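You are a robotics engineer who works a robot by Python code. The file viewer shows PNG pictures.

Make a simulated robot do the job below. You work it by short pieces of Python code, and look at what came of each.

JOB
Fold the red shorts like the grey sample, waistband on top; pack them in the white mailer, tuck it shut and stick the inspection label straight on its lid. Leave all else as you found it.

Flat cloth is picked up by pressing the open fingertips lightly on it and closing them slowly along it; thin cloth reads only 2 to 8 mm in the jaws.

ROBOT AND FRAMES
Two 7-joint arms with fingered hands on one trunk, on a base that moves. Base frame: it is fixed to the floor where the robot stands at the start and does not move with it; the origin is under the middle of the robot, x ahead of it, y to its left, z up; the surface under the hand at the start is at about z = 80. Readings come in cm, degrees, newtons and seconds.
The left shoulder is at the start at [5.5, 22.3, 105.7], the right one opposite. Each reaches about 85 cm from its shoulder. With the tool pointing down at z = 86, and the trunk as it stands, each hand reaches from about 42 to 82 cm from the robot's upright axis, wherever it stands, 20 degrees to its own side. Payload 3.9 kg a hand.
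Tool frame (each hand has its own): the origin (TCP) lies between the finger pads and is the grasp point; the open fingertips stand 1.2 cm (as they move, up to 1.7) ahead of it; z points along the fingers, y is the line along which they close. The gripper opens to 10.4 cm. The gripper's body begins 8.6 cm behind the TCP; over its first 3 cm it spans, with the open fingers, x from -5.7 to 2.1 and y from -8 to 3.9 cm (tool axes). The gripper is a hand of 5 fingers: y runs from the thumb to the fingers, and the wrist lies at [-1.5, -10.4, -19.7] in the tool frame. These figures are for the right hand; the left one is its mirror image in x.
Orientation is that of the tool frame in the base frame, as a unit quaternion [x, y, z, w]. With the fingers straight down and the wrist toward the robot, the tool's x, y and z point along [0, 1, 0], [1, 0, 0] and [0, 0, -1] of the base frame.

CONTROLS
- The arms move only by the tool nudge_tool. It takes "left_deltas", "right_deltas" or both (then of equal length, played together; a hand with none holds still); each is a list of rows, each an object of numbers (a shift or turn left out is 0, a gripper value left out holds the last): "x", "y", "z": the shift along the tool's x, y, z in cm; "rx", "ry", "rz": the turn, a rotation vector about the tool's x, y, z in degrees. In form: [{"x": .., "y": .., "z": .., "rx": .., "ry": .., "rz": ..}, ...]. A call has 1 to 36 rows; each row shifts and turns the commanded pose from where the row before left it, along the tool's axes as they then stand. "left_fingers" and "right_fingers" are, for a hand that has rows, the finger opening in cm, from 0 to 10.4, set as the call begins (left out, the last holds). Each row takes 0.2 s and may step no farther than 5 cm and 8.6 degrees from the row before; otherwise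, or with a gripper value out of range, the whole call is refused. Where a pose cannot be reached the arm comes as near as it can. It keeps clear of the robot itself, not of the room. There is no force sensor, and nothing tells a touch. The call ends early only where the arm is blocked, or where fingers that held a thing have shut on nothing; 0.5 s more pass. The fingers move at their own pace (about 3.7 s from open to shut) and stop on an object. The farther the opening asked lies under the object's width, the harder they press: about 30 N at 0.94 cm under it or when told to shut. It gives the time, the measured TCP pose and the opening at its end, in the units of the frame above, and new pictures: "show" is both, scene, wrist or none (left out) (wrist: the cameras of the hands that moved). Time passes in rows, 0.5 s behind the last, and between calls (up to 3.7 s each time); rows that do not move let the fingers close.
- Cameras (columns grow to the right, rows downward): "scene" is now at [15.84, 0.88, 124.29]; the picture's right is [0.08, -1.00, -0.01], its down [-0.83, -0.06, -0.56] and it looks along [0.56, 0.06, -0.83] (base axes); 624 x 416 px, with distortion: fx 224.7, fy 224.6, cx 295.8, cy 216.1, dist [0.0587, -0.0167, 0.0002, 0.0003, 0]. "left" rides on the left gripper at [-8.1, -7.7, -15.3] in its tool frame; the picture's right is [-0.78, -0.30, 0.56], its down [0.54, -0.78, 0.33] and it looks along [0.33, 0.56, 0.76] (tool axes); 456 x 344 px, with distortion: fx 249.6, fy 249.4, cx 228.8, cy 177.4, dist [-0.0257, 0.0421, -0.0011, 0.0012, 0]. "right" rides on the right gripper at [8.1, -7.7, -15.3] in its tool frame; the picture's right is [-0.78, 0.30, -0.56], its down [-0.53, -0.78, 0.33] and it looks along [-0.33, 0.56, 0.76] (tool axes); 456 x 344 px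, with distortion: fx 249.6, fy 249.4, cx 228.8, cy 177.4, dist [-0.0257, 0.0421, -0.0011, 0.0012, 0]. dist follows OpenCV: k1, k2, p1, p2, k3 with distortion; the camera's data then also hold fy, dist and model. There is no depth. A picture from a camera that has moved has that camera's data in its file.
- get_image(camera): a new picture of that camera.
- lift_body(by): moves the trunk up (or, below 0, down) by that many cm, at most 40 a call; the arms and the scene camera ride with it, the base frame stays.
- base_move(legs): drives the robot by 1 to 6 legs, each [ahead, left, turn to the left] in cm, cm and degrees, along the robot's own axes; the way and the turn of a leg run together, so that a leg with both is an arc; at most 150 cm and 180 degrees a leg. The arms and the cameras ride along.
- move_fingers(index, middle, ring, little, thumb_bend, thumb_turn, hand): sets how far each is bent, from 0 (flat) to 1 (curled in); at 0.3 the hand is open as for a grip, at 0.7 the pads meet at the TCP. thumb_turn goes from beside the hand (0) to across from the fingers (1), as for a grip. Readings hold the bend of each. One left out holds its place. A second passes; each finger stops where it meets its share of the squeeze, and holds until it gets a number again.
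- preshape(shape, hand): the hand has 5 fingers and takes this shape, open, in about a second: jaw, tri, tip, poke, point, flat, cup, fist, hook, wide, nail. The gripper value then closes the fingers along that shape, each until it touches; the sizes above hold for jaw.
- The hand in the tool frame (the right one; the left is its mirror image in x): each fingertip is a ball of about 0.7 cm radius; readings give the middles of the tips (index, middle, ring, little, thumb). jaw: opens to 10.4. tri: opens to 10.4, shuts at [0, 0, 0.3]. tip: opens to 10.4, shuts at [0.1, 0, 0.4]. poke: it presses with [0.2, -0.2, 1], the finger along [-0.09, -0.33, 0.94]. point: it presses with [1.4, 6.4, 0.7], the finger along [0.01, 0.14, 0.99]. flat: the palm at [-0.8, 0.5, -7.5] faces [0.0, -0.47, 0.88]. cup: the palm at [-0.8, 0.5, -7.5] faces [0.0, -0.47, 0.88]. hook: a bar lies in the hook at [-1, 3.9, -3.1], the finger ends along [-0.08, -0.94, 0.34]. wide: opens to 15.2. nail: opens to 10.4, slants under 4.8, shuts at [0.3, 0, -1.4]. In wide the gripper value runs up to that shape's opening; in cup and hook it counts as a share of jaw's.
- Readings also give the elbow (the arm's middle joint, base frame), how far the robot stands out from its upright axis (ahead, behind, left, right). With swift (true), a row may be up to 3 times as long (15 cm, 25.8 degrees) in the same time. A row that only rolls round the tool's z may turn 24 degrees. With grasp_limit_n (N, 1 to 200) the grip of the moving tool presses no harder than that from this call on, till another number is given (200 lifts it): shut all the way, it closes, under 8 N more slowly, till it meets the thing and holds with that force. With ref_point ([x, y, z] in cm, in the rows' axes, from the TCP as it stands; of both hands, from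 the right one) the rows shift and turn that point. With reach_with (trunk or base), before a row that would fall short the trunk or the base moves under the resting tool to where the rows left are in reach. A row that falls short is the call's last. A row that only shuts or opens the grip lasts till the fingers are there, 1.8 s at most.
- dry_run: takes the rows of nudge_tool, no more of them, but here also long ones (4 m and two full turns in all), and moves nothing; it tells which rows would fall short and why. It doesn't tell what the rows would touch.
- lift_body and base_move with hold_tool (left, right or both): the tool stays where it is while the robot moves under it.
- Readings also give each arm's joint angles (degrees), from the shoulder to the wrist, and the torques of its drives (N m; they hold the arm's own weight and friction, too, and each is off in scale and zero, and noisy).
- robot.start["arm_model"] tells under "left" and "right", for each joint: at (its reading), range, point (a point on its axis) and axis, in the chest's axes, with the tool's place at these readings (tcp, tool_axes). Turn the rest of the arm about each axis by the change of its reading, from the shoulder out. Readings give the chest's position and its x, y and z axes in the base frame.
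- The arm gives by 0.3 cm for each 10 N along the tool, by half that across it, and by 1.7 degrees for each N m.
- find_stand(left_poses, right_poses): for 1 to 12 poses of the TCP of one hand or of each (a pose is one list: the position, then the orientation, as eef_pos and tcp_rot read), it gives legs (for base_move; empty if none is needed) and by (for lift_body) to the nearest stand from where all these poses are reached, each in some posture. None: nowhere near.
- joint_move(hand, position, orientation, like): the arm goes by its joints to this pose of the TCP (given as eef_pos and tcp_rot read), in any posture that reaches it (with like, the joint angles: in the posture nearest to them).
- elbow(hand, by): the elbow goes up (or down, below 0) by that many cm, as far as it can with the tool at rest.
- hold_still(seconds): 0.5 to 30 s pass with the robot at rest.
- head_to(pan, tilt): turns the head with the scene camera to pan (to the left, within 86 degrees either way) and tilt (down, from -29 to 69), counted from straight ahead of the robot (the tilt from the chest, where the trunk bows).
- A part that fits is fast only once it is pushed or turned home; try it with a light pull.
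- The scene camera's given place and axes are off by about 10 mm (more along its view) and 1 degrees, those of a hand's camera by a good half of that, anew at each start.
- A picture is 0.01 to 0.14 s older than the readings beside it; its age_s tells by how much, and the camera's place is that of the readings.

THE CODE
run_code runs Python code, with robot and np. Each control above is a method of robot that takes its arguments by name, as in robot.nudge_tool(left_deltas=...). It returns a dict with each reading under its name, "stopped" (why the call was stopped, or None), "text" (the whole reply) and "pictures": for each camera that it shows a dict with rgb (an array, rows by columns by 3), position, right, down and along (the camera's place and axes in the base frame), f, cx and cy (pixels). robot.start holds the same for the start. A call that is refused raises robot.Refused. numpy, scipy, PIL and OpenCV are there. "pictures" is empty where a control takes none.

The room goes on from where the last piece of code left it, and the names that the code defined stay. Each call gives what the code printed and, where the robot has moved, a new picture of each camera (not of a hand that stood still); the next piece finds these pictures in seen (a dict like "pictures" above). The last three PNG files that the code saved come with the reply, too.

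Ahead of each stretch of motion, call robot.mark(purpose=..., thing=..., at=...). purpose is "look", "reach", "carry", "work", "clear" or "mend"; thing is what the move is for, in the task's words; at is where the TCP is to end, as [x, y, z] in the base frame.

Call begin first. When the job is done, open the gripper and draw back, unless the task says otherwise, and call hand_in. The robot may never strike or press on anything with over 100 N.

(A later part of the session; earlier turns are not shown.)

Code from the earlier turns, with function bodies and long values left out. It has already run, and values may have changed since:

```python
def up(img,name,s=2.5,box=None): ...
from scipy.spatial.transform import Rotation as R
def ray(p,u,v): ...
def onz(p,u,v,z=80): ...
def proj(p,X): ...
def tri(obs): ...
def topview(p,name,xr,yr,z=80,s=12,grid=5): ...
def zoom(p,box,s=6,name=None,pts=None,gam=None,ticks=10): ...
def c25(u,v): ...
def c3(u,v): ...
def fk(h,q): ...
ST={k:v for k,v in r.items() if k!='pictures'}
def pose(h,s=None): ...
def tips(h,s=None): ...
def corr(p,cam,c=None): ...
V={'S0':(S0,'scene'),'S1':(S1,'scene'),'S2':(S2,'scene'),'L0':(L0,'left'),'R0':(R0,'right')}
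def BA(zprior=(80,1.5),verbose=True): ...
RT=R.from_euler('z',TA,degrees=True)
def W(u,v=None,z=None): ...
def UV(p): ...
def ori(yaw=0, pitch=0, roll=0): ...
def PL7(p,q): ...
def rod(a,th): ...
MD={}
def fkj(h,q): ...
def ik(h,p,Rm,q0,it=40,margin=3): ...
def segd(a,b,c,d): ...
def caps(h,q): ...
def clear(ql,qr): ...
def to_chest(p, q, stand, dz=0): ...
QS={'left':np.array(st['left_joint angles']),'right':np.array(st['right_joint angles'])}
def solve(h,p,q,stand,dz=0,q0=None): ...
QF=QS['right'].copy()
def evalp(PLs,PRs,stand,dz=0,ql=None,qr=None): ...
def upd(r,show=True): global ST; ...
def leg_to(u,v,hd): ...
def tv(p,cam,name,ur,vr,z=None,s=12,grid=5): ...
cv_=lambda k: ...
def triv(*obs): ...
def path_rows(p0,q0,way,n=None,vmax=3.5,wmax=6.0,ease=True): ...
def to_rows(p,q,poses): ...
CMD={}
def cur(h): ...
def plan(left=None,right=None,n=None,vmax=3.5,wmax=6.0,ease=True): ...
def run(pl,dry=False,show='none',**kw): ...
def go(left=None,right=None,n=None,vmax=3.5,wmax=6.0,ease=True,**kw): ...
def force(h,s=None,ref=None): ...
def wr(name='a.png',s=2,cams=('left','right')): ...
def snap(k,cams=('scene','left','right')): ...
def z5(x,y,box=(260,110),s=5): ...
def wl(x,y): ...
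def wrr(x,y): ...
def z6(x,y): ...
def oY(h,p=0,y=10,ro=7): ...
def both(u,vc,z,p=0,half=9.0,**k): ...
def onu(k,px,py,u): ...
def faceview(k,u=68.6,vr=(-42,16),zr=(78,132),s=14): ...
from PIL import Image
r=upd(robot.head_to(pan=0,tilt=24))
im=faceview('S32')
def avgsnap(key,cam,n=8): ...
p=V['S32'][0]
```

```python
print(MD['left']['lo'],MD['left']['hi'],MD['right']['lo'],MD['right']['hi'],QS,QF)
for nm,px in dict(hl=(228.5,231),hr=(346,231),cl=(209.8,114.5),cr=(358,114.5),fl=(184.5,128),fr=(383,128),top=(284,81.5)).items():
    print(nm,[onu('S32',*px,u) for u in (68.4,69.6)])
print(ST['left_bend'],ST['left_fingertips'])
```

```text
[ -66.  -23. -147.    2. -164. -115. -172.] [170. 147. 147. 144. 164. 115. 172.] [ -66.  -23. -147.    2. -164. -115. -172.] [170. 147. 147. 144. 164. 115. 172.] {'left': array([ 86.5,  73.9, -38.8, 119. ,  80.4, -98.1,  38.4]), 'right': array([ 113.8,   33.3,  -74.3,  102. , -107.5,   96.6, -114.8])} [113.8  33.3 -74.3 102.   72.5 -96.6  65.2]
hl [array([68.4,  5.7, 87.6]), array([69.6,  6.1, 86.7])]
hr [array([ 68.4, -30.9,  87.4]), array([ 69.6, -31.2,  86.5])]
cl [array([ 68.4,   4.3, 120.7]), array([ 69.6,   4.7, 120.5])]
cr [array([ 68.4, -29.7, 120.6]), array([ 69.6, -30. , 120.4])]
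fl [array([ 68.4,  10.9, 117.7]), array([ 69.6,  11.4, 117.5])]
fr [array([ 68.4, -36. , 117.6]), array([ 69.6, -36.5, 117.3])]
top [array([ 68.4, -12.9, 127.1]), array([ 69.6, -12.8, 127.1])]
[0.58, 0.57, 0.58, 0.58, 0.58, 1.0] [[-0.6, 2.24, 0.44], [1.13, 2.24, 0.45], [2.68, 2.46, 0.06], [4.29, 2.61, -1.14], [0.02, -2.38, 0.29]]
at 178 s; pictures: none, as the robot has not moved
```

```python
HU,HZ,LL,FF,VC=68.4,87.5,33.0,6.7,-12.6
sd=lambda a:np.sin(np.radians(a));cd=lambda a:np.cos(np.radians(a))
def oFN(F,N):
    F=np.array(F,float);N=np.array(N,float);N/=np.linalg.norm(N);F=F-N*(F@N);F/=np.linalg.norm(F)
    y=0.882*F-0.471*N;z=0.471*F+0.882*N;x=np.cross(y,z)
    return RT*R.from_matrix(np.array([x,y,z]).T)
Ft=np.array([0,.882,.471]);Nt=np.array([0,-.471,.882]);PALM=np.array([-.8,.5,-7.5])
def ct(h,al,x=-1.0,nn=0):
    c=PALM+Ft*al+Nt*nn;c[0]=x
    return c*[1 if h=='right' else -1,1,1]
def place(h,P,q,c): return (W(P)-q.apply(c),q)
def lidpt(a,s,n=0,v=VC): return np.array([HU-s*cd(a)-n*sd(a),v,HZ+s*sd(a)-n*cd(a)])
def ftip(a,g,v=VC,f=FF): return lidpt(a,LL+f*cd(g),f*sd(g),v)
def frontpose(h,a,g,el,yaw,v,al=8.5):
    N=np.array([sd(el),0,-cd(el)]);F0=np.array([cd(el),0,sd(el)]);F=F0*cd(yaw)+np.array([0,1,0])*sd(yaw)
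    return place(h,ftip(a,g,v),oFN(F,N),ct(h,al))
def chain(h,poses,stand=(-4.8,-14.6,0),dz=0,q0=None,pr=True):
    q=np.array(ST[h+'_joint angles']) if q0 is None else q0;out=[]
    for p,o in poses:
        q,e=solve(h,p,o,stand,dz,q);mg=np.min(np.minimum(q-MD[h]['lo'],MD[h]['hi']-q));out.append((q,e,mg))
    if pr:
        for i in np.unique(np.linspace(0,len(out)-1,pr if pr>1 else 6).round().astype(int)): print('   ',i,UV(poses[i][0]).round(),out[i][0].round(),round(out[i][1],2),round(out[i][2]))
    return out
for h,v,yaw in(('right',-20,15),('left',-5,-15)):
    way=[frontpose(h,a,g,el,yaw,v) for a,g,el in((91,0,-15),(86,10,-12),(85,45,0),(85,80,12),(85,108,28))]
    ps=path_rows(*pose(h),way,40,3.5,6,False)
    print(h);chain(h,ps,pr=10)
def sidepose(h,a,b,el,toe,s=25,al=8.5,w=6.3):
    sg=1 if h=='left' else -1
    P=lidpt(a,s,w*sd(b),VC+sg*(17.6+w*cd(b)))
    N=np.array([-sd(toe)*cd(el),-sg*cd(toe),-sd(toe)*sd(el)]);F=np.array([cd(el)*cd(toe),-sg*sd(toe),sd(el)*cd(toe)])
    return place(h,P,oFN(F,N),ct(h,al))
for h in('right','left'):
    way=[sidepose(h,a,b,el,toe) for a,b,el,toe in((85,0,0,15),(82,45,0,15),(78,90,0,15),(50,95,0,15),(25,95,0,15))]
    ps=path_rows(*pose(h),way,40,3.5,6,False)
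    print(h);chain(h,ps,pr=10)
```

```text
right
    0 [ 46. -29. 100.] [ 126.   52.  -99.  121. -109.   64. -111.] 0.0 23
    4 [ 54. -26. 108.] [ 129.   39.  -95.   97.  -99.   65. -124.] 0.0 41
    9 [ 59. -23. 115.] [ 131.   26.  -92.   73.  -92.   68. -138.] 0.0 34
    13 [ 61. -22. 119.] [ 132.   18.  -91.   59.  -89.   70. -146.] 0.0 26
    17 [ 62. -21. 121.] [ 133.   14.  -90.   52.  -88.   71. -150.] 0.01 22
    22 [ 60. -20. 122.] [ 135.   19.  -90.   62.  -90.   70. -145.] 0.0 27
    26 [ 56. -20. 120.] [ 137.   28.  -93.   87. -101.   64. -128.] 0.0 33
    30 [ 55. -20. 116.] [ 135.   34.  -97.  103. -120.   60. -112.] 0.0 35
    35 [ 55. -20. 111.] [ 128.   37. -100.  114. -149.   61.  -96.] 0.0 15
    39 [ 58. -20. 109.] [ 148.   27. -134.  113. -161.   55.  -64.] 4.21 3
left
    0 [ 47.   4. 100.] [ 84.  53. -47. 120.  64. -87.  50.] 0.0 24
    4 [ 54.   1. 108.] [ 97.  38. -49.  97.  63. -90.  40.] 0.0 25
    9 [ 60.  -1. 115.] [108.  26. -51.  74.  62. -90.  30.] 0.0 25
    13 [ 61.  -3. 119.] [114.  20. -51.  61.  62. -88.  25.] 0.03 27
    17 [ 62.  -4. 121.] [117.  16. -52.  55.  62. -88.  22.] 0.01 27
    22 [ 60.  -5. 122.] [116.  19. -51.  65.  61. -89.  27.] 0.0 26
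    26 [ 56.  -5. 120.] [109.  28. -50.  90.  57. -89.  37.] 0.0 26
    30 [ 55.  -5. 116.] [101.  34. -52. 105.  47. -81.  44.] 0.0 34
    35 [ 55.  -5. 111.] [ 90.  39. -54. 117.  28. -71.  51.] 0.0 27
    39 [ 58.  -5. 109.] [ 82.  40. -56. 117.  10. -61.  55.] 0.0 27
right
    0 [ 46. -30.  99.] [ 125.   56.  -99.  123. -110.   62. -110.] 0.0 21
    4 [ 52. -30. 104.] [ 123.   56.  -95.  107.  -98.   52. -118.] 0.0 37
    9 [ 56. -31. 109.] [ 118.   55.  -90.   95.  -85.   43. -122.] 0.0 49
    13 [ 58. -31. 111.] [ 114.   56.  -87.   91.  -78.   35. -121.] 0.0 51
    17 [ 59. -31. 113.] [ 109.   57.  -84.   92.  -72.   26. -117.] 0.0 52
    22 [ 59. -31. 113.] [ 103.   59.  -84.   95.  -69.   10. -108.] 0.0 49
    26 [ 52. -28. 112.] [ 145.   56. -139.  114.  -54.  -17. -106.] 0.01 8
    30 [ 46. -25. 109.] [ 148.   57. -143.  128.  -36.  -28. -126.] 0.0 4
    35 [ 39. -24. 101.] [ 133.   65. -144.  141.  -43.  -39. -139.] 0.37 3
    39 [ 36. -24.  93.] [ 113.   65. -144.  141.  -60.  -50. -140.] 0.0 3
left
    0 [46.  5. 99.] [ 80.  57. -45. 122.  66. -83.  51.] 0.0 22
    4 [ 52.   5. 104.] [ 82.  52. -40. 105.  73. -76.  48.] 0.0 39
    9 [ 56.   6. 109.] [ 82.  48. -35.  92.  79. -70.  48.] 0.0 45
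    13 [ 58.   6. 111.] [ 79.  47. -30.  88.  84. -63.  52.] 0.0 52
    17 [ 59.   6. 113.] [ 73.  46. -26.  88.  87. -56.  58.] 0.0 56
    22 [ 59.   6. 113.] [ 64.  44. -20.  91.  88. -44.  67.] 0.0 53
    26 [ 52.   3. 112.] [ 55.  51. -18. 111.  78. -39.  86.] 0.0 33
    30 [ 46.  -1. 109.] [ 44.  53. -15. 126.  64. -37. 101.] 0.0 18
    35 [ 39.  -1. 101.] [ 12.  57.  -2. 139.  54. -25. 102.] 0.0 5
    39 [36. -1. 93.] [ -7.  56.  -3. 138.  49. -10.  93.] 0.0 6
at 178 s; pictures: none, as the robot has not moved
```

```python
pre=frontpose('left',91,0,-15,-15,-6)
pre=(pre[0]+[0,0,2.2],pre[1])
robot.mark(purpose='reach',thing='tuck flap of the white mailer',at=list(pre[0]))
r=upd(robot.preshape(shape='flat',hand='left'))
print(ST['left_bend'],ST['left_fingertips'],ST['left_gripper_width'])
T=np.array(ST['left_fingertips'])
print('along',((T-PALM*[-1,1,1])@Ft).round(2),'normal',((T-PALM*[-1,1,1])@Nt).round(2))
```

```text
t 179.3 stopped None
  left [44.08  4.42 97.93] w 9.6 q [80.2, 56.9, -46.0, 126.8, 63.6, -85.6, 53.3] el [ 19.  34. 101.]
  right [ 44.08 -29.55  97.84] w 3.07 q [125.3, 56.3, -99.7, 127.5, -112.3, 64.9, -107.6] el [ 19. -63. 114.]
  base [ -4.8 -14.6] 0.0 chest [-1.12, -15.17, 106.2]
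[0.03, 0.02, 0.07, 0.11, 0.33, 0.18] [[-1.13, 9.35, -2.24], [1.15, 10.37, -1.54], [3.24, 8.97, -1.72], [5.36, 6.96, -3.07], [-4.43, 5.44, -4.62]] 9.6
along [10.28 11.51 10.19  7.78  5.71] normal [0.47 0.61 1.11 0.86 0.21]
at 179 s; pictures: scene, left
```

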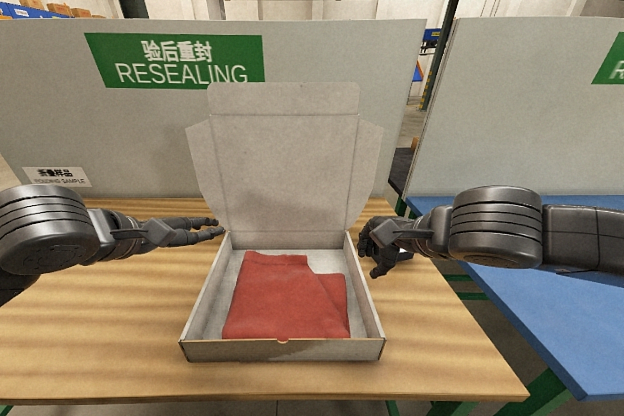

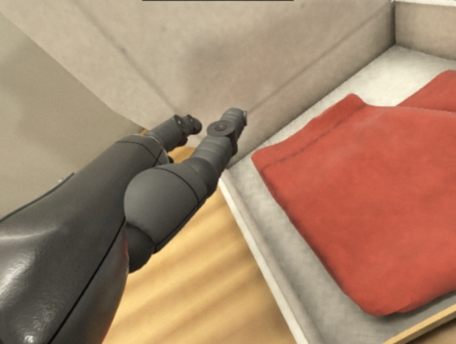

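```python
def frontpose(h,a,g,el,yaw,v,al=8.0,nn=1.4,dn=0,du=0):
    N=np.array([sd(el),0,-cd(el)]);F0=np.array([cd(el),0,sd(el)]);F=F0*cd(yaw)+np.array([0,1,0])*sd(yaw)
    return place(h,ftip(a,g,v)+[du,0,dn],oFN(F,N),ct(h,al,nn=nn))
pre=frontpose('left',91,0,-15,-12,-6,dn=2.0)
mid=frontpose('left',91,0,-15,-12,-4,dn=1.0,du=-8.5)
mid2=frontpose('left',91,0,-15,-12,-5.3,dn=2.8,du=-4)
pl=plan(left=[mid,mid2,pre],vmax=3.0)
Tl=np.array(ST['left_fingertips'])
for p,q in pl['left'][::1]: print(UV(p).round(1),UV(p+q.apply(Tl[1])).round(1))
d=run(pl,dry=True)
if 'every row' in d['text']:
    robot.mark(purpose='reach',thing='tuck flap of the white mailer',at=list(pre[0]))
    run(pl)
    snap(33);print(UV(tips('left')).round(1))
    zoom(V['S33'][0],(150,30,400,200),4,'z1.png')
    wr('w.png',2,('left','right'))
```

```text
[44.   4.5 98.5] [ 54.    4.3 101.7]
[ 44.    4.1 100.1] [ 54.    3.9 103.2]
[ 44.1   3.5 102.5] [ 54.1   3.2 105.7]
[ 44.4   2.6 105.7] [ 54.5   2.3 109. ]
[ 45.1   1.7 108.9] [ 55.1   1.4 112.3]
[ 45.9   0.8 111.9] [ 55.9   0.5 115.3]
[ 47.   -0.  114.5] [ 56.9  -0.4 118. ]
[ 48.2  -0.9 117. ] [ 58.2  -1.3 120.5]
[ 49.6  -1.7 119.1] [ 59.5  -2.2 122.8]
[ 51.1  -2.5 121.1] [ 61.   -3.  124.8]
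[ 52.7  -3.2 122.8] [ 62.6  -3.8 126.6]
[ 54.4  -4.  124.2] [ 64.2  -4.6 128.1]
[ 56.8  -4.8 125.6] [ 66.6  -5.4 129.4]
[ 59.4  -5.4 126. ] [ 69.2  -6.  129.8]
[ 61.3  -5.7 125.7] [ 71.1  -6.4 129.6]
[ 62.5  -5.9 125.4] [ 72.3  -6.5 129.2]
[ 62.8  -6.  125.2] [ 72.6  -6.6 129.1]
17 rows: every row is in reach
left fingertips at the last pose, as now bent (base frame): [[71.7, -0.7, 129.5], [72.9, 1.4, 129.0], [71.8, 3.6, 128.7], [69.8, 6.0, 129.4], [67.0, -3.6, 131.2]]
t 183.8 stopped None
  left [ 62.92  -6.11 125.13] w 9.6 q [124.5, 7.5, -52.4, 40.1, 59.1, -86.9, 18.5] el [ 30.  10. 121.]
  right [ 44.09 -29.63  97.82] w 3.07 q [125.1, 56.3, -99.8, 127.6, -112.6, 64.8, -107.4] el [ 19. -63. 114.]
  base [ -4.8 -14.6] 0.0 chest [-1.08, -15.28, 106.34]
  err left [ 0.08 -0.15 -0.09] [0.2 0.2 0. ]
[[ 71.4  -8.8 129.7]
 [ 72.9  -6.8 129.3]
 [ 72.5  -4.5 129.6]
 [ 70.4  -1.8 130. ]
 [ 66.6 -10.6 131.2]]
at 184 s; pictures: scene, left, z1.png, w.png
```

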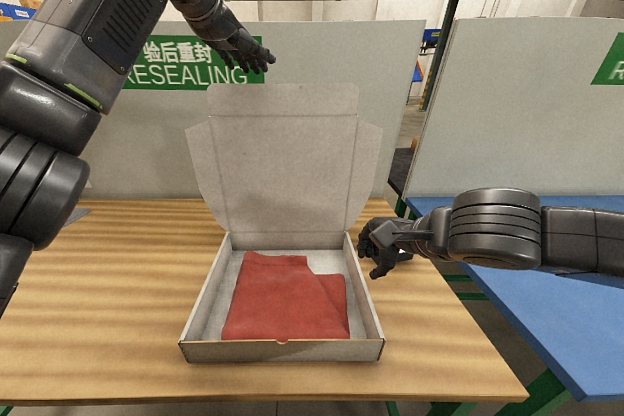

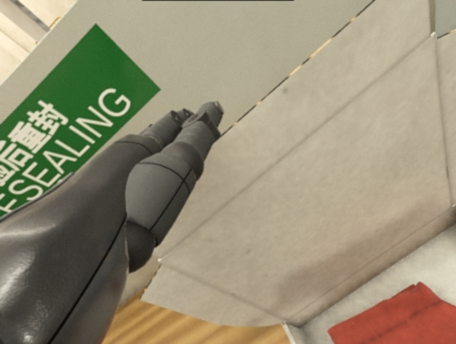

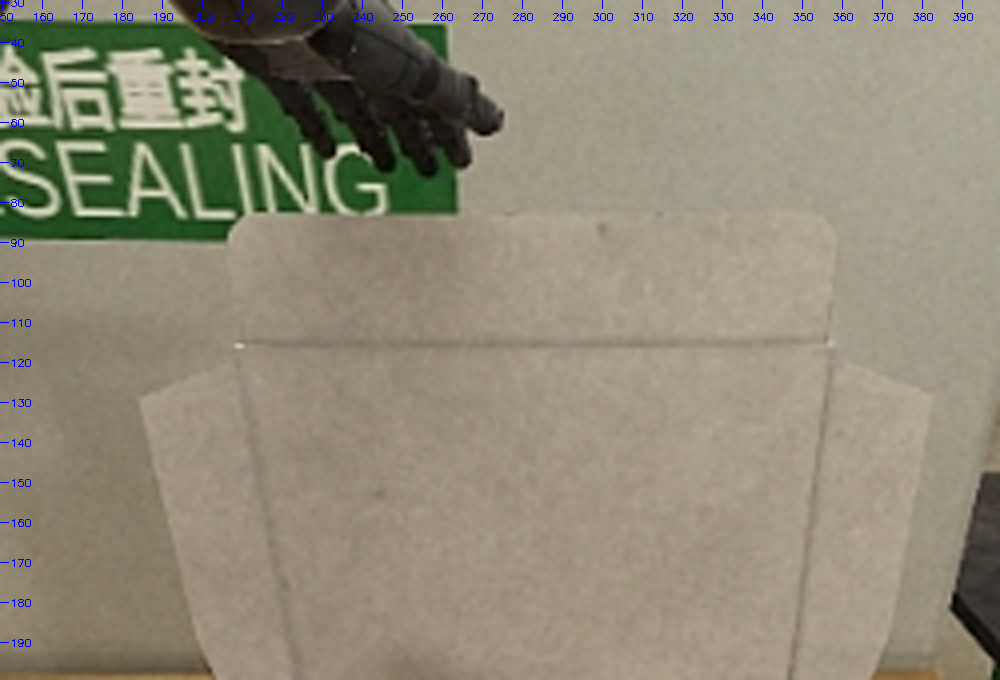

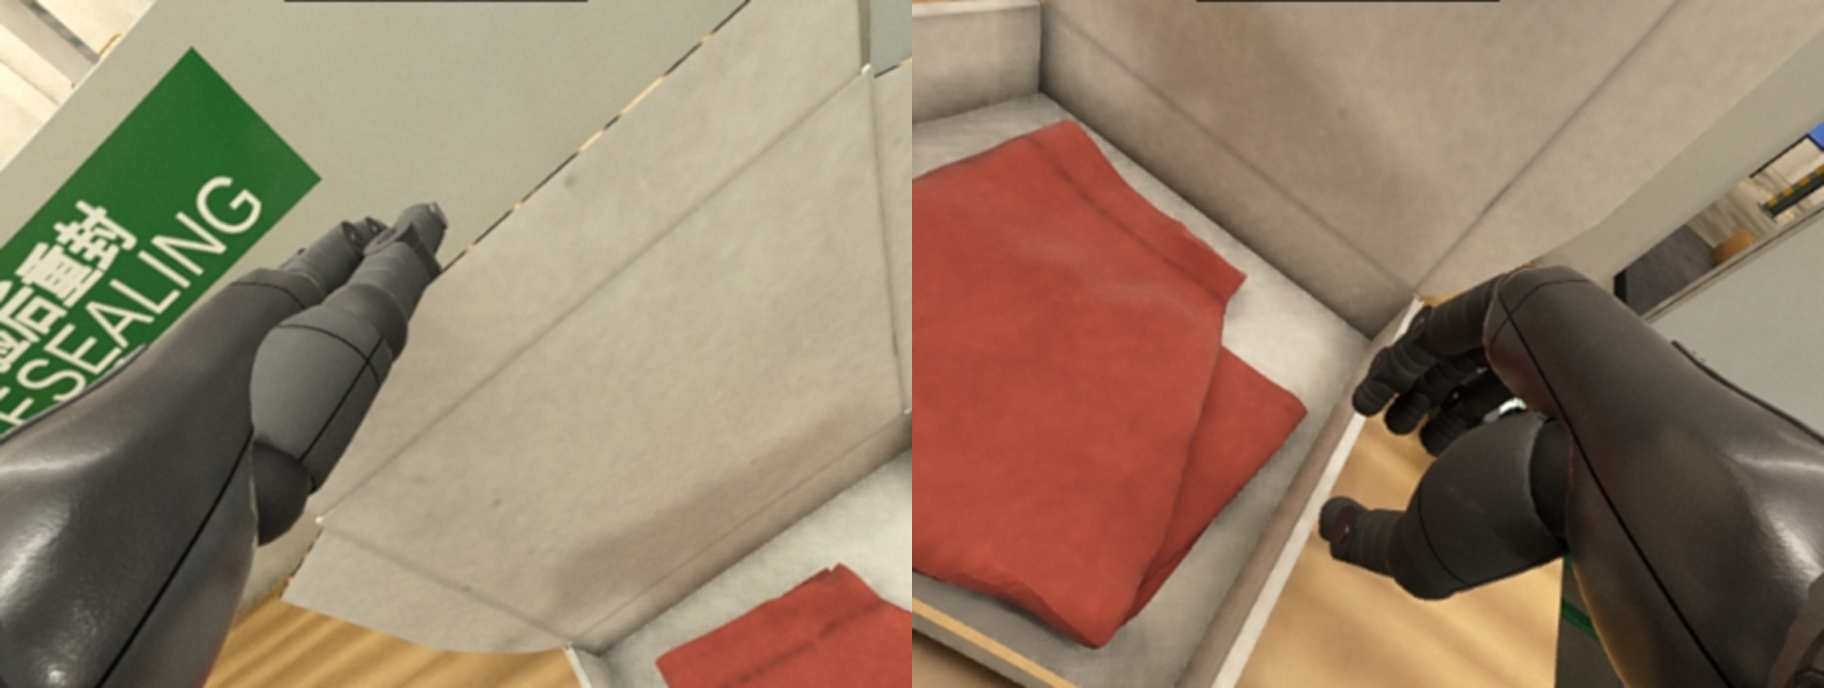

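```python
print('cl',triv(('S33',(208.7,115.7)),('L33',(159.3,260))))
print('cr',triv(('S33',(356.7,115.5)),('L33',(433.5,34.5))))
print('spot',triv(('S33',(299.8,86.2)),('L33',(285,90.5))))
print('fl',triv(('S33',(184,129)),('L33',(141,299.5))))
print('hl',triv(('S32',(228.5,231)),('L33',(284,323.5))))
print('hr',triv(('S32',(346,231)),('L33',(453,205.5))))
print('hl',triv(('S32',(228.5,231)),('L32',(204.5,148.5))),triv(('S32',(346,231)),('R32',(252.5,149))))
```

```text
cl (array([ 69.7,   4.9, 120.5]), [0.04, 0.04])
cr (array([ 69.5, -29.9, 120.5]), [0.05, 0.05])
spot (array([ 69.6, -16.5, 126.4]), [0.04, 0.04])
fl (array([ 69.4,  11.3, 117.5]), [0.05, 0.05])
hl (array([68. ,  5.7, 87.9]), [0.18, 0.18])
hr (array([ 68.6, -30.7,  87.2]), [0.23, 0.23])
hl (array([69. ,  5.9, 87.1]), [0.07, 0.07]) (array([ 69.1, -31.1,  86.9]), [0.03, 0.03])
at 184 s; pictures: none, as the robot has not moved
```

```python
HU=68.5
def polar(h,th,r,el,yaw,v,al=7.2,nn=1.2):
    N=np.array([sd(el),0,-cd(el)]);F0=np.array([cd(el),0,sd(el)]);F=F0*cd(yaw)+np.array([0,1,0])*sd(yaw)
    return place(h,lidpt(th,r,0,v),oFN(F,N),ct(h,al,nn=nn))
REF=dict(ST)
way=[polar('left',th,r,el,-12,-6) for th,r,el in((92,40.4,-15),(91.3,39.6,-15),(89.5,39.3,-15),(87,39.0,-14),(84.5,38.3,-12))]
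pl=plan(left=way,vmax=0.8,wmax=2)
for p,q in pl['left']: print(UV(p).round(1),UV(p+q.apply(Tl[1])).round(1))
d=run(pl,dry=True)
if 'every row' in d['text']:
    robot.mark(purpose='work',thing='tuck flap of the white mailer',at=list(way[-1][0]))
    run(pl)
    print(force('left',ref=REF),ST['left_bend'])
    snap(34);print(UV(tips('left')).round(1))
    zoom(V['S34'][0],(150,30,400,200),4,'z1.png')
    wr('w.png',2,('left','right'))
```

```text
[ 63.   -6.  125.1] [ 72.8  -6.6 129. ]
[ 63.5  -6.  124.8] [ 73.4  -6.7 128.7]
[ 64.1  -6.1 124.3] [ 73.9  -6.7 128.2]
[ 64.3  -6.1 123.7] [ 74.2  -6.7 127.6]
[ 64.2  -6.1 123. ] [ 74.   -6.8 126.9]
[ 63.6  -6.1 122.6] [ 73.4  -6.8 126.5]
[ 62.7  -6.1 122.5] [ 72.5  -6.8 126.3]
[ 62.   -6.1 122.3] [ 71.7  -6.8 126.2]
[ 61.2  -6.1 122.1] [ 71.   -6.8 126. ]
[ 60.5  -6.1 121.7] [ 70.2  -6.8 125.9]
[ 59.9  -6.1 121.4] [ 69.6  -6.8 125.6]
[ 59.6  -6.1 121.1] [ 69.2  -6.8 125.4]
[ 59.5  -6.1 121. ] [ 69.1  -6.8 125.3]
13 rows: every row is in reach
left fingertips at the last pose, as now bent (base frame): [[68.3, -1.4, 125.9], [69.6, 0.8, 125.7], [68.9, 3.1, 125.8], [66.6, 5.5, 126.2], [63.7, -3.7, 127.2]]
t 186.8 stopped None
  left [ 59.55  -6.25 121.4 ] w 0.0 q [116.5, 18.3, -54.3, 68.9, 58.5, -88.7, 32.3] el [ 31.  16. 116.]
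  right [ 44.05 -29.63  97.81] w 3.07 q [125.3, 56.3, -99.7, 127.5, -112.3, 64.9, -107.6] el [ 19. -63. 114.]
  base [ -4.8 -14.6] 0.0 chest [-1.15, -15.28, 106.17]
  err left [ 0.03 -0.12  0.43] [ 0.4 -1.2  0. ]
[-0.1  0.3  8.4] [0.0, 0.0, 0.0, 0.0, 0.7, 0.0]
[[ 67.6  -9.  127. ]
 [ 69.2  -6.9 126.3]
 [ 68.7  -4.6 126.6]
 [ 66.8  -1.9 127.2]
 [ 62.7 -10.8 127.7]]
at 187 s; pictures: scene, left, z1.png, w.png
```

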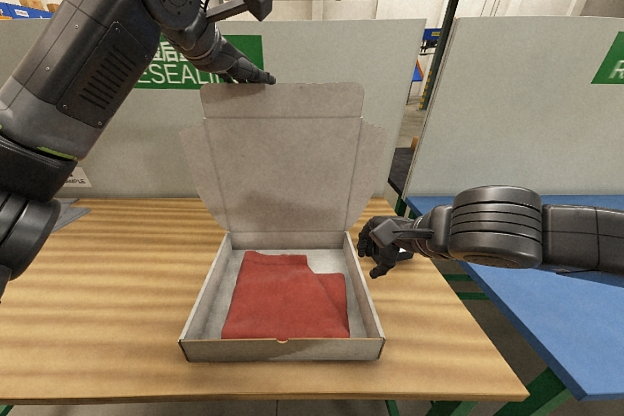

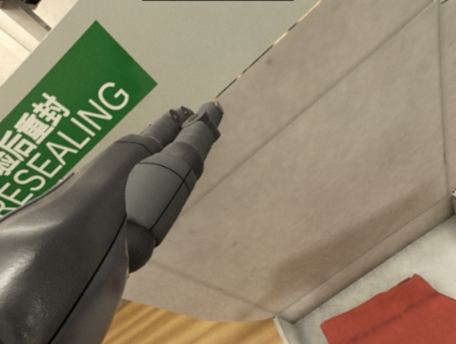

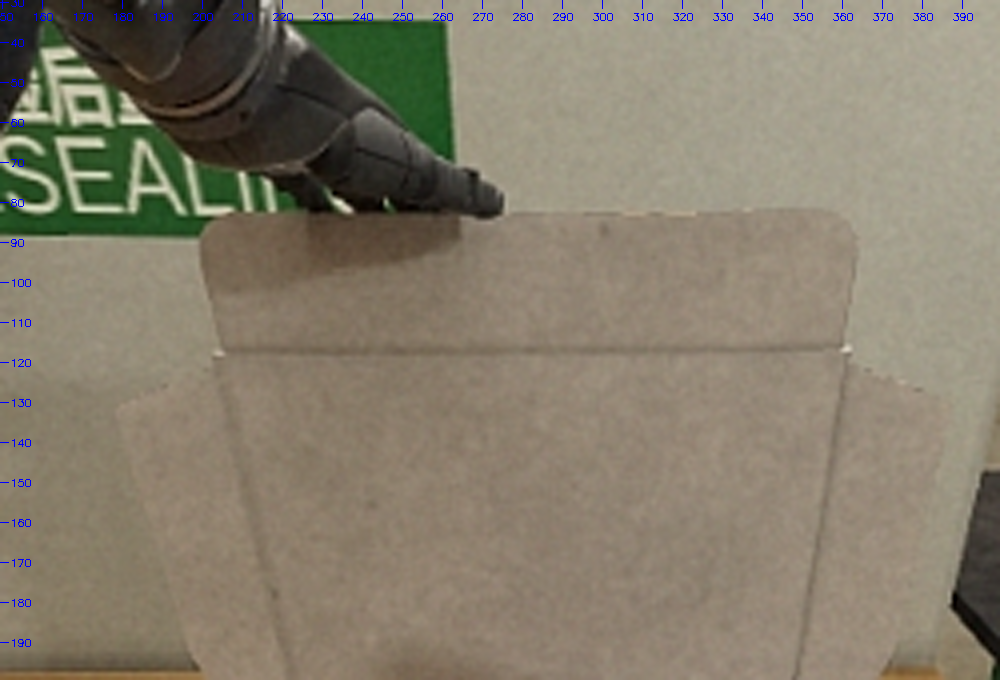

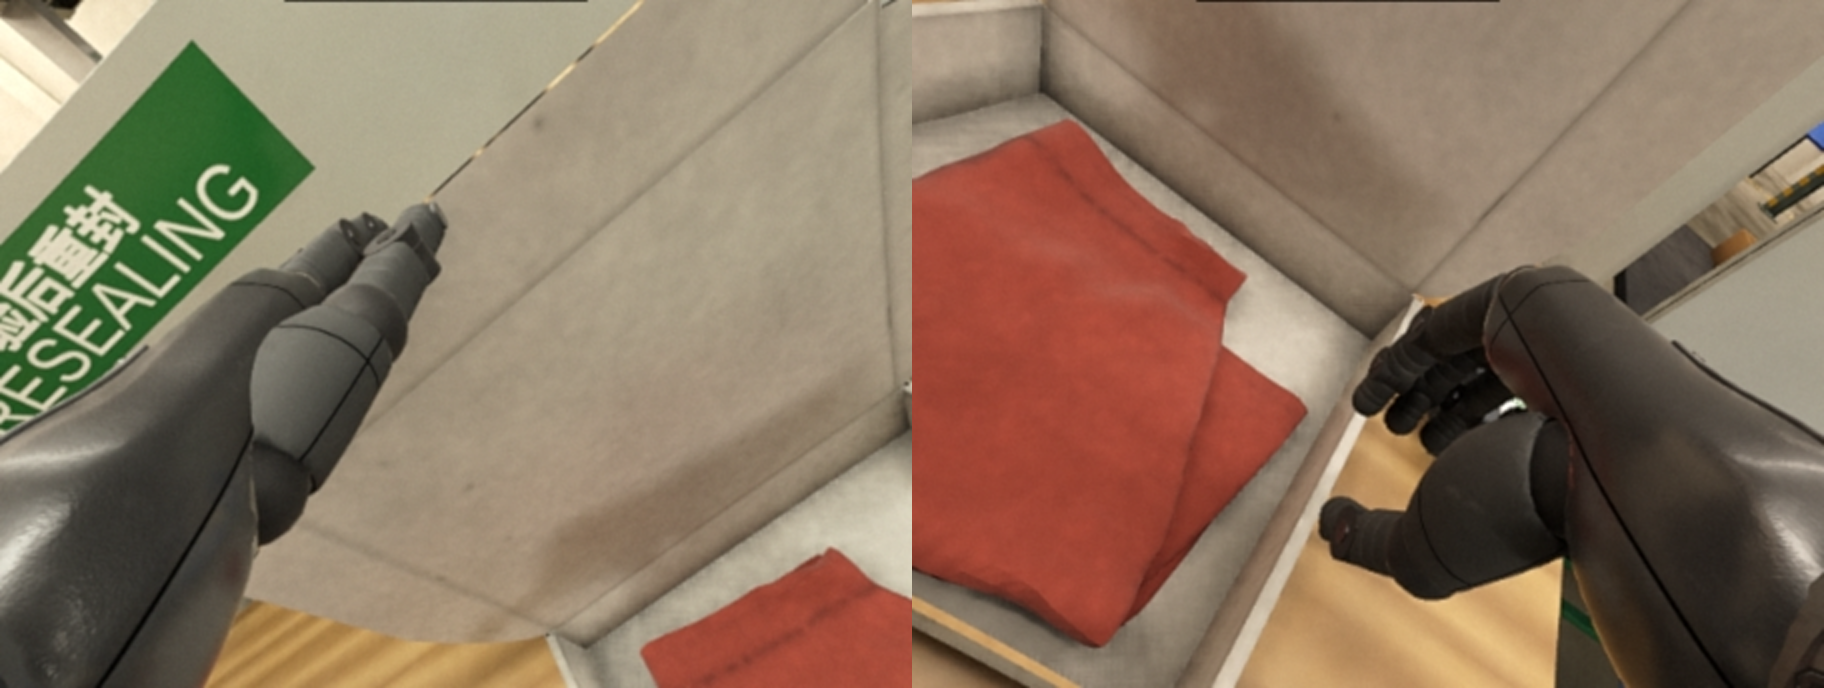

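```python
print('cr',triv(('S34',(361,116.7)),('L34',(436,0))))
print('spot',triv(('S34',(300.5,86.5)),('L34',(269,61.5))))
print('lidspot',triv(('S34',(242,155.5)),('L34',(234,243.5))),triv(('S33',(244.5,153)),('L33',(248,251))))
print(ST['text'])
```

```text
cr (array([ 65.8, -29.9, 120.5]), [0.04, 0.04])
spot (array([ 65.5, -16.6, 126.4]), [0.03, 0.03])
lidspot (array([ 66.6,  -2.2, 111.8]), [0.01, 0.01]) (array([ 69.3,  -2.3, 111.9]), [0.04, 0.04])
time_s: 186.8
left_eef_pos: [59.88, 0.43, 121.4]
left_tcp_rot: [0.729, 0.667, 0.09, 0.124]
left_gripper_width: 0.0
left_shape: flat
left_bend: [0.0, 0.0, 0.0, 0.0, 0.7, 0.0]
left_fingertips: [[-1.24, 9.76, -2.72], [1.13, 10.66, -1.85], [3.27, 9.83, -2.42], [5.5, 7.7, -3.83], [-4.0, 5.7, -4.66]]
left_joint angles: [116.5, 18.3, -54.3, 68.9, 58.5, -88.7, 32.3]
left_joint torques: [8.48, 0.09, 2.61, -1.03, 0.62, -0.32, 0.31]
left_elbow: [28.7, 19.5, 116.1]
right_eef_pos: [47.08, -24.53, 97.81]
right_tcp_rot: [0.599, 0.794, 0.107, 0.003]
right_gripper_width: 3.07
right_shape: jaw
right_bend: [0.58, 0.57, 0.58, 0.58, 0.59, 1.0]
right_fingertips: [[0.63, 2.3, 0.43], [-1.11, 2.29, 0.36], [-2.71, 2.31, -0.02], [-4.14, 2.57, -1.16], [0.03, -2.52, 0.44]]
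right_joint angles: [125.3, 56.3, -99.7, 127.5, -112.3, 64.9, -107.6]
right_joint torques: [14.2, -2.28, 7.36, -2.76, -0.81, -0.46, 0.0]
right_elbow: [26.0, -60.8, 114.0]
left joints allow a turn about the tool's z of: [70.0, -80.0]
trunk travel left (down, up): [-18.0, 21.1]
robot x, y, heading: [-3.18, -15.06, 6.4]
stands out: [75.0, 42.0, 39.0, 55.0]
chest position: [-1.15, -15.28, 106.17]
chest axes: [[0.9805, 0.1132, -0.1606], [-0.1146, 0.9934, 0.0009], [0.1597, 0.0175, 0.987]]
head pan, tilt: [-0.1, 23.9]
at 187 s; pictures: none, as the robot has not moved
```

```python
def oS(h,rho,el=0,rl=0):
    # side grip: rho=0 tool z points inward along v, fingers behind the lid; rho turns tool z toward +u; el tips the hand up about v; rl rolls about tool z (index side toward the robot)
    sg=1 if h=='right' else -1
    z=np.array([sd(rho),sg*cd(rho),0]);y=np.array([cd(rho),-sg*sd(rho),0]);x=np.cross(y,z)
    return RT*R.from_euler('y',-el,degrees=True)*R.from_matrix(np.array([x,y,z]).T)*R.from_euler('z',-sg*rl,degrees=True)
Tr=np.array(ST['right_fingertips'])
def anvil(h,a,s,v,q,T,gap=0):
    n=np.array([-sd(a),0,-cd(a)]);Tw=UV(q.apply(T));i=np.argmin(Tw@n)
    return (W(lidpt(a,s,0.7+gap,v)-Tw[i]),q),i
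ql_now=np.array(ST['left_joint angles'])
lw=[polar('left',th,r,el,-12,-6) for th,r,el in((84.5,38.3,-12),(81,37.3,-10),(79,36,-6))]
qls=[o[0] for o in chain('left',lw,pr=False)]
for rho in(25,35,45):
  for el in(0,15,30):
    for rl in(0,30,55):
        q=oS('right',rho,el,rl);P,i=anvil('right',85,27.5,-12,q,Tr)
        out=chain('right',path_rows(*pose('right'),[P],20,3.5,6,False),pr=False)
        print(rho,el,rl,'tip',i,out[-1][0].round(),'err',round(max(o[1] for o in out),1),'mg',round(min(o[2] for o in out)),'clr',np.round([clear(ql,out[-1][0])[0] for ql in qls],1),'turn',round(np.degrees((q*pose('right')[1].inv()).magnitude())),'cam',UV(P[0]+q.apply([8.1,-7.7,-15.3])).round())
```

```text
25 0 0 tip 0 [  87.   23.  -59.   92. -160.   43.  -40.] err 0.0 mg 4 clr [5.7 5.3 4.5] turn 86 cam [ 50. -22. 122.]
25 0 30 tip 3 [  64.   -3.  -22.   89. -161.   33. -110.] err 0.0 mg 3 clr [2.1 1.9 1.4] turn 79 cam [ 46. -18. 120.]
25 0 55 tip 3 [  67.   10.  -37.   84. -160.    5. -115.] err 0.0 mg 3 clr [3.2 2.8 2.1] turn 80 cam [ 45. -18. 113.]
25 15 0 tip 3 [  62.  -20.   -4.   89. -161.   44. -117.] err 0.4 mg 3 clr [1.9 1.9 1.6] turn 88 cam [ 47. -20. 123.]
25 15 30 tip 3 [  62.    2.  -28.   85. -160.   11. -114.] err 0.0 mg 3 clr [2.7 2.4 1.8] turn 85 cam [ 45. -18. 115.]
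25 15 55 tip 3 [  68.   10.  -41.   75. -161.  -17. -122.] err 0.0 mg 3 clr [4.  3.5 2.7] turn 89 cam [ 46. -18. 108.]
25 30 0 tip 3 [  61.   -3.  -22.   87. -161.   20. -103.] err 0.0 mg 3 clr [2.4 2.2 1.7] turn 91 cam [ 46. -20. 118.]
25 30 30 tip 3 [  64.    5.  -35.   76. -161.  -13. -116.] err 0.0 mg 3 clr [3.5 3.1 2.3] turn 93 cam [ 46. -18. 110.]
25 30 55 tip 3 [  72.    8.  -47.   60. -161.  -40. -128.] err 0.0 mg 3 clr [4.8 4.3 3.5] turn 99 cam [ 48. -18. 103.]
35 0 0 tip 0 [ 130.   19. -117.   93. -161.   47.   19.] err 1.2 mg 3 clr [5.3 4.9 4. ] turn 89 cam [ 48. -19. 122.]
35 0 30 tip 3 [  59.  -20.   -6.   89. -161.   34. -137.] err 2.2 mg 3 clr [2.7 2.6 2.2] turn 79 cam [ 45. -15. 120.]
35 0 55 tip 3 [  59.   -7.  -21.   87. -160.   15. -141.] err 0.0 mg 3 clr [2.9 2.5 1.8] turn 78 cam [ 44. -14. 113.]
35 15 0 tip 2 [  58.  -20.   -3.   90. -161.   37. -118.] err 6.6 mg 3 clr [4.3 4.2 3.7] turn 92 cam [ 46. -19. 121.]
35 15 30 tip 3 [  55.  -19.  -11.   87. -158.   15. -145.] err 0.0 mg 3 clr [2.4 2.1 1.4] turn 87 cam [ 44. -15. 115.]
35 15 55 tip 3 [  61.    0.  -31.   78. -160.  -10. -140.] err 0.0 mg 3 clr [3.7 3.2 2.4] turn 89 cam [ 45. -14. 108.]
35 30 0 tip 3 [  55.  -20.   -8.   87. -161.   18. -125.] err 1.0 mg 3 clr [2.8 2.7 2.2] turn 96 cam [ 45. -18. 117.]
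35 30 30 tip 3 [  58.   -6.  -25.   77. -160.  -11. -133.] err 0.0 mg 3 clr [3.1 2.7 2. ] turn 95 cam [ 45. -15. 109.]
35 30 55 tip 3 [  66.    2.  -38.   63. -161.  -35. -140.] err 0.0 mg 3 clr [4.4 4.  3.2] turn 100 cam [ 48. -14. 103.]
45 0 0 tip 0 [ 128.   14. -115.   93. -161.   61.   19.] err 0.0 mg 3 clr [5.  4.5 3.7] turn 92 cam [ 47. -16. 122.]
45 0 30 tip 2 [ 146.   -6. -144.   91. -161.   65.   34.] err 9.3 mg 3 clr [2.5 2.1 1.4] turn 81 cam [ 45. -13. 119.]
45 0 55 tip 3 [  54.  -20.  -10.   86. -161.   15. -163.] err 3.0 mg 3 clr [3.5 3.2 2.5] turn 78 cam [ 44. -11. 113.]
45 15 0 tip 2 [ 145.   -5. -144.   91. -161.   64.   54.] err 7.7 mg 3 clr [2.6 2.4 1.8] turn 96 cam [ 45. -16. 121.]
45 15 30 tip 3 [  54.  -20.   -9.   83. -161.    7. -149.] err 3.3 mg 3 clr [4.7 4.6 4. ] turn 89 cam [ 44. -11. 115.]
45 15 55 tip 3 [  56.  -10.  -23.   78. -150.   -9. -167.] err 1.6 mg 3 clr [3.4 3.  2.2] turn 89 cam [ 45. -11. 108.]
45 30 0 tip 3 [  54.  -20.   -6.   84. -161.    9. -129.] err 4.7 mg 3 clr [5.6 5.7 5.3] turn 102 cam [ 44. -15. 117.]
45 30 30 tip 3 [  56.  -14.  -22.   75. -140.  -17. -163.] err 0.3 mg 3 clr [2.7 2.4 1.7] turn 98 cam [ 45. -11. 109.]
45 30 55 tip 3 [  63.   -5.  -33.   63. -157.  -35. -155.] err 0.0 mg 3 clr [4.1 3.7 2.9] turn 101 cam [ 48. -11. 103.]
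at 187 s; pictures: none, as the robot has not moved
```

```python
def chest2tab(X,s=None):
    s=s or ST
    return UV(np.array(s['chest position'])+np.atleast_2d(X)@np.array(s['chest axes']))
def handpts(h,q):
    x,Rx,P_,_=fkj(h,q);sg=1 if h=='right' else -1
    pts=np.array([[0,0,0],[0.6,3,1],[-4.3,3,-1],[0,-3,1],[8.1,-7.7,-15.3],[-1.5,-10.4,-19.7]])*[sg,1,1]
    return chest2tab(np.vstack([x+pts@Rx.T,P_[3]]))
qr_now=np.array(ST['right_joint angles'])
for rho,el,rl in((25,0,0),(35,0,0),(45,0,0),(35,15,0),(35,15,30),(25,0,30)):
    q=oS('right',rho,el,rl);P,i=anvil('right',85,27.5,-13,q,Tr)
    for q0 in([80,57,-46,127,64,-86,53],[70,35,-40,100,30,-60,90]):
        out=chain('right',[P]*3,q0=np.array(q0,float),pr=False)
        print(rho,el,rl,'tip',i,out[-1][0].round(),'err',round(out[-1][1],1),'mg',round(out[-1][2]),'clr',np.round([clear(ql,out[-1][0])[0] for ql in qls],1))
q=oS('right',35,0,0)
P=(W(50,-27,111),q)
for q0 in([80,57,-46,127,64,-86,53],[100,45,-80,110,30,-60,90],[120,45,-100,110,30,-60,90]):
    qq=chain('right',[P]*3,q0=np.array(q0,float),pr=False)[-1][0];print('target',qq.round())
    for t in np.linspace(0,1,9):
        qt=qr_now+(qq-qr_now)*t;H=handpts('right',qt);print('   ',round(t,2),H[0].round(),'cam',H[4].round(),'wr',H[5].round(),'maxu',H[:,0].max().round(),'minz',H[:,2].min().round(),np.round(clear(ql_now,qt),1))
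```

```text
25 0 0 tip 0 [ 72.  11. -35.  93.  21. -50. 113.] err 0.0 mg 34 clr [6.4 6.  5.3]
25 0 0 tip 0 [ 71.  10. -34.  93.  21. -50. 112.] err 0.0 mg 33 clr [6.4 6.  5.3]
35 0 0 tip 0 [ 72.   8. -38.  95.   5. -58. 124.] err 0.0 mg 31 clr [6.  5.6 4.8]
35 0 0 tip 0 [ 71.   6. -35.  95.   4. -58. 121.] err 0.0 mg 29 clr [6.  5.5 4.8]
45 0 0 tip 0 [ 74.   4. -42.  94.  -8. -67. 132.] err 0.0 mg 27 clr [5.6 5.1 4.3]
45 0 0 tip 0 [ 72.   1. -38.  94. -10. -66. 128.] err 0.0 mg 24 clr [5.6 5.1 4.3]
35 15 0 tip 2 [ 66.   2. -31.  93.  -7. -42. 116.] err 0.0 mg 25 clr [4.  3.8 3.4]
35 15 0 tip 2 [ 66.   3. -32.  93.  -8. -42. 119.] err 0.0 mg 26 clr [4.  3.8 3.4]
35 15 30 tip 3 [ 58.  -5. -24.  88. -16. -15.  89.] err 0.0 mg 18 clr [3.  2.7 2.1]
35 15 30 tip 3 [ 61.  -1. -29.  88. -28. -17. 107.] err 0.0 mg 22 clr [3.  2.7 2.1]
25 0 30 tip 3 [ 68.   7. -32.  90.  14. -30.  88.] err 0.0 mg 30 clr [2.8 2.6 2.2]
25 0 30 tip 3 [ 71.  10. -37.  90.  10. -29.  97.] err 0.0 mg 33 clr [2.8 2.6 2.2]
target [ 56.  40. -28. 132.  19. -64. 131.]
    0.0 [ 44. -30.  98.] cam [ 33. -25. 113.] wr [ 31. -36. 115.] maxu 47.0 minz 96.0 [23.9 18.2]
    0.12 [ 38. -18. 101.] cam [ 34. -25. 118.] wr [ 31. -34. 115.] maxu 41.0 minz 98.0 [19.1 17.5]
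    0.25 [ 34. -12. 108.] cam [ 38. -27. 119.] wr [ 31. -33. 114.] maxu 38.0 minz 103.0 [18.9 16.9]
    0.38 [ 34. -11. 116.] cam [ 40. -28. 114.] wr [ 30. -33. 113.] maxu 40.0 minz 106.0 [14.  16.3]
    0.5 [ 37. -13. 121.] cam [ 38. -27. 108.] wr [ 30. -33. 113.] maxu 38.0 minz 103.0 [11.6 15. ]
    0.62 [ 41. -16. 123.] cam [ 32. -24. 107.] wr [ 30. -33. 112.] maxu 43.0 minz 99.0 [ 8.4 16.6]
    0.75 [ 45. -20. 121.] cam [ 28. -23. 112.] wr [ 30. -34. 112.] maxu 46.0 minz 96.0 [10.7 14.7]
    0.88 [ 48. -23. 117.] cam [ 30. -28. 118.] wr [ 30. -35. 111.] maxu 51.0 minz 92.0 [16.8 16.1]
    1.0 [ 50. -27. 111.] cam [ 35. -35. 119.] wr [ 30. -37. 109.] maxu 53.0 minz 89.0 [21.4 19. ]
target [ 76.  56. -55. 132.  15. -57. 156.]
    0.0 [ 44. -30.  98.] cam [ 33. -25. 113.] wr [ 31. -36. 115.] maxu 47.0 minz 96.0 [23.9 18.2]
    0.12 [ 39. -20. 100.] cam [ 35. -26. 118.] wr [ 31. -35. 114.] maxu 42.0 minz 97.0 [19.7 18.1]
    0.25 [ 36. -15. 106.] cam [ 39. -30. 118.] wr [ 31. -35. 114.] maxu 39.0 minz 101.0 [21.3 18.1]
    0.38 [ 37. -14. 112.] cam [ 41. -32. 112.] wr [ 31. -35. 113.] maxu 41.0 minz 108.0 [17.9 18.1]
    0.5 [ 39. -15. 116.] cam [ 38. -31. 105.] wr [ 31. -35. 112.] maxu 41.0 minz 105.0 [14.7 17.2]
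    0.62 [ 42. -17. 117.] cam [ 31. -27. 105.] wr [ 31. -36. 112.] maxu 44.0 minz 105.0 [12.7 18.3]
    0.75 [ 45. -19. 116.] cam [ 28. -25. 110.] wr [ 30. -36. 111.] maxu 47.0 minz 103.0 [14.2 14.9]
    0.88 [ 47. -23. 115.] cam [ 29. -28. 117.] wr [ 30. -36. 110.] maxu 51.0 minz 101.0 [17.4 16.5]
    1.0 [ 50. -27. 111.] cam [ 35. -35. 119.] wr [ 30. -37. 109.] maxu 53.0 minz 99.0 [21.4 19. ]
target [ 94.  60. -75. 132.  11. -54. 168.]
    0.0 [ 44. -30.  98.] cam [ 33. -25. 113.] wr [ 31. -36. 115.] maxu 47.0 minz 96.0 [23.9 18.2]
    0.12 [ 40. -21. 100.] cam [ 36. -26. 118.] wr [ 31. -36. 114.] maxu 43.0 minz 97.0 [20.  18.3]
    0.25 [ 37. -16. 105.] cam [ 40. -31. 117.] wr [ 31. -36. 114.] maxu 40.0 minz 100.0 [22.3 18.4]
    0.38 [ 38. -15. 110.] cam [ 41. -34. 111.] wr [ 31. -36. 113.] maxu 41.0 minz 108.0 [19.7 18.5]
    0.5 [ 40. -16. 113.] cam [ 37. -32. 104.] wr [ 31. -36. 112.] maxu 42.0 minz 104.0 [16.7 17.9]
    0.62 [ 42. -17. 114.] cam [ 31. -29. 104.] wr [ 31. -36. 111.] maxu 45.0 minz 104.0 [14.9 18.7]
    0.75 [ 44. -19. 114.] cam [ 27. -26. 110.] wr [ 31. -37. 111.] maxu 47.0 minz 107.0 [15.9 14.8]
    0.88 [ 47. -22. 113.] cam [ 29. -28. 117.] wr [ 30. -37. 110.] maxu 51.0 minz 105.0 [17.6 16.6]
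    1.0 [ 50. -27. 111.] cam [ 35. -35. 119.] wr [ 30. -37. 109.] maxu 53.0 minz 104.0 [21.4 19. ]
at 187 s; pictures: none, as the robot has not moved
```

```python
q=oS('right',35,0,0);PA,i=anvil('right',85.3,26.5,-12.5,q,Tr,gap=0.1)
P0=(PA[0]+W(-6,-5,-0.5),q)
qq=chain('right',[P0]*3,q0=np.array([80,40,-50,110,15,-60,125.]),pr=False)[-1][0];print(UV(PA[0]).round(1),UV(P0[0]).round(1),qq.round())
ok=True
for t in np.linspace(0,1,11):
    qt=qr_now+(qq-qr_now)*t;H=handpts('right',qt);c=clear(ql_now,qt);print('   ',round(t,2),H[0].round(),'cam',H[4].round(),'maxu',H[:,0].max().round(),'minz',H[:,2].min().round(),np.round(c,1))
    ok&=c[0]>4 and H[:,0].max()<62
if ok:
    robot.mark(purpose='reach',thing='inside of the mailer lid, to back it',at=list(PA[0]))
    r=upd(robot.joint_move(hand='right',position=[float(x) for x in P0[0]],orientation=[float(x) for x in q.as_quat()],like=[float(x) for x in qq]))
    CMD.pop('right',None)
    print(r['text'][:200])
    d=go(right=[PA],vmax=2.0,dry=True)
    if not r['stopped'] and 'every row' in d['text']:
        go(right=[PA],vmax=2.0)
    snap(35);print(UV(tips('right')).round(1),UV(tips('left')).round(1),force('left',ref=REF))
    zoom(V['S35'][0],(150,30,400,200),4,'z1.png')
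    wr('w.png',2,('left','right'))
```

```text
[ 63.4 -11.5 113.2] [ 57.4 -16.5 112.7] [ 74.  26. -49. 112.   9. -63. 140.]
    0.0 [ 44. -30.  98.] cam [ 33. -25. 113.] maxu 47.0 minz 96.0 [23.9 18.2]
    0.1 [ 41. -20. 100.] cam [ 35. -24. 117.] maxu 44.0 minz 98.0 [19.  18.2]
    0.2 [ 38. -14. 105.] cam [ 38. -25. 120.] maxu 41.0 minz 100.0 [16.8 18.2]
    0.3 [ 37. -10. 111.] cam [ 42. -26. 118.] maxu 42.0 minz 106.0 [16.  18.3]
    0.4 [ 38.  -8. 117.] cam [ 44. -26. 113.] maxu 44.0 minz 108.0 [10.9 18.5]
    0.5 [ 41.  -9. 120.] cam [ 42. -24. 109.] maxu 43.0 minz 106.0 [ 8.1 18.8]
    0.6 [ 44. -10. 122.] cam [ 38. -20. 107.] maxu 47.0 minz 104.0 [ 6.1 19.2]
    0.7 [ 48. -11. 122.] cam [ 34. -17. 110.] maxu 50.0 minz 102.0 [ 5.8 19.7]
    0.8 [ 51. -13. 120.] cam [ 33. -17. 116.] maxu 54.0 minz 99.0 [ 5.4 19.4]
    0.9 [ 55. -14. 117.] cam [ 37. -20. 120.] maxu 58.0 minz 97.0 [ 6.6 21.2]
    1.0 [ 57. -16. 113.] cam [ 42. -25. 121.] maxu 60.0 minz 94.0 [10.3 22.1]
t 190.9 stopped None
  left [ 59.52  -6.19 121.32] w 9.6 q [116.5, 18.3, -54.3, 68.9, 58.6, -89.0, 32.4] el [ 31.  16. 116.]
  right [ 57.36 -16.54 112.74] w 3.04 q [138.3, 28.6, -127.0, 112.9, 7.5, -53.6, -148.3] el [ 25. -51. 123.]
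  base [ -4.8 -14.6] 0.0 chest [-1.11, -15.22, 106.19]
time_s: 190.9
left_eef_pos: [59.84, 0.48, 121.32]
left_tcp_rot: [0.729, 0.668, 0.087, 0.122]
left_gripper_width: 9.6
left_shape: flat
left_bend: [0.01, 0.0, 0.0, 0.0, 0.7, 0.0]
left_fingertips: [[-1.1
6 rows: every row is in reach
right fingertips at the last pose, as now bent (base frame): [[66.5, -5.1, 113.8], [66.5, -5.1, 112.1], [66.3, -5.5, 110.5], [66.0, -6.7, 109.0], [62.3, -2.8, 113.2]]
t 192.6 stopped None
  left [ 59.59  -6.15 121.16] w 0.0 q [116.4, 18.3, -54.2, 68.6, 58.9, -89.1, 32.4] el [ 31.  16. 116.]
  right [ 63.34 -11.55 113.19] w 3.0 q [133.3, 17.9, -124.9, 95.4, 10.2, -47.1, -148.6] el [ 28. -46. 122.]
  base [ -4.8 -14.6] 0.0 chest [-1.06, -15.19, 106.19]
  err right [-0.06 -0.02 -0.03] [-0.   0.1  0.2]
[[ 65.5 -12.5 113.8]
 [ 65.3 -12.5 112. ]
 [ 65.2 -12.9 110.5]
 [ 64.8 -14.  109. ]
 [ 61.5  -9.8 113.2]] [[ 67.9  -8.8 126.6]
 [ 69.3  -6.8 125.9]
 [ 68.8  -4.5 126.2]
 [ 66.7  -1.8 126.6]
 [ 62.9 -10.7 127.4]] [0.8 0.5 4.3]
at 193 s; pictures: scene, right, z1.png, w.png
```

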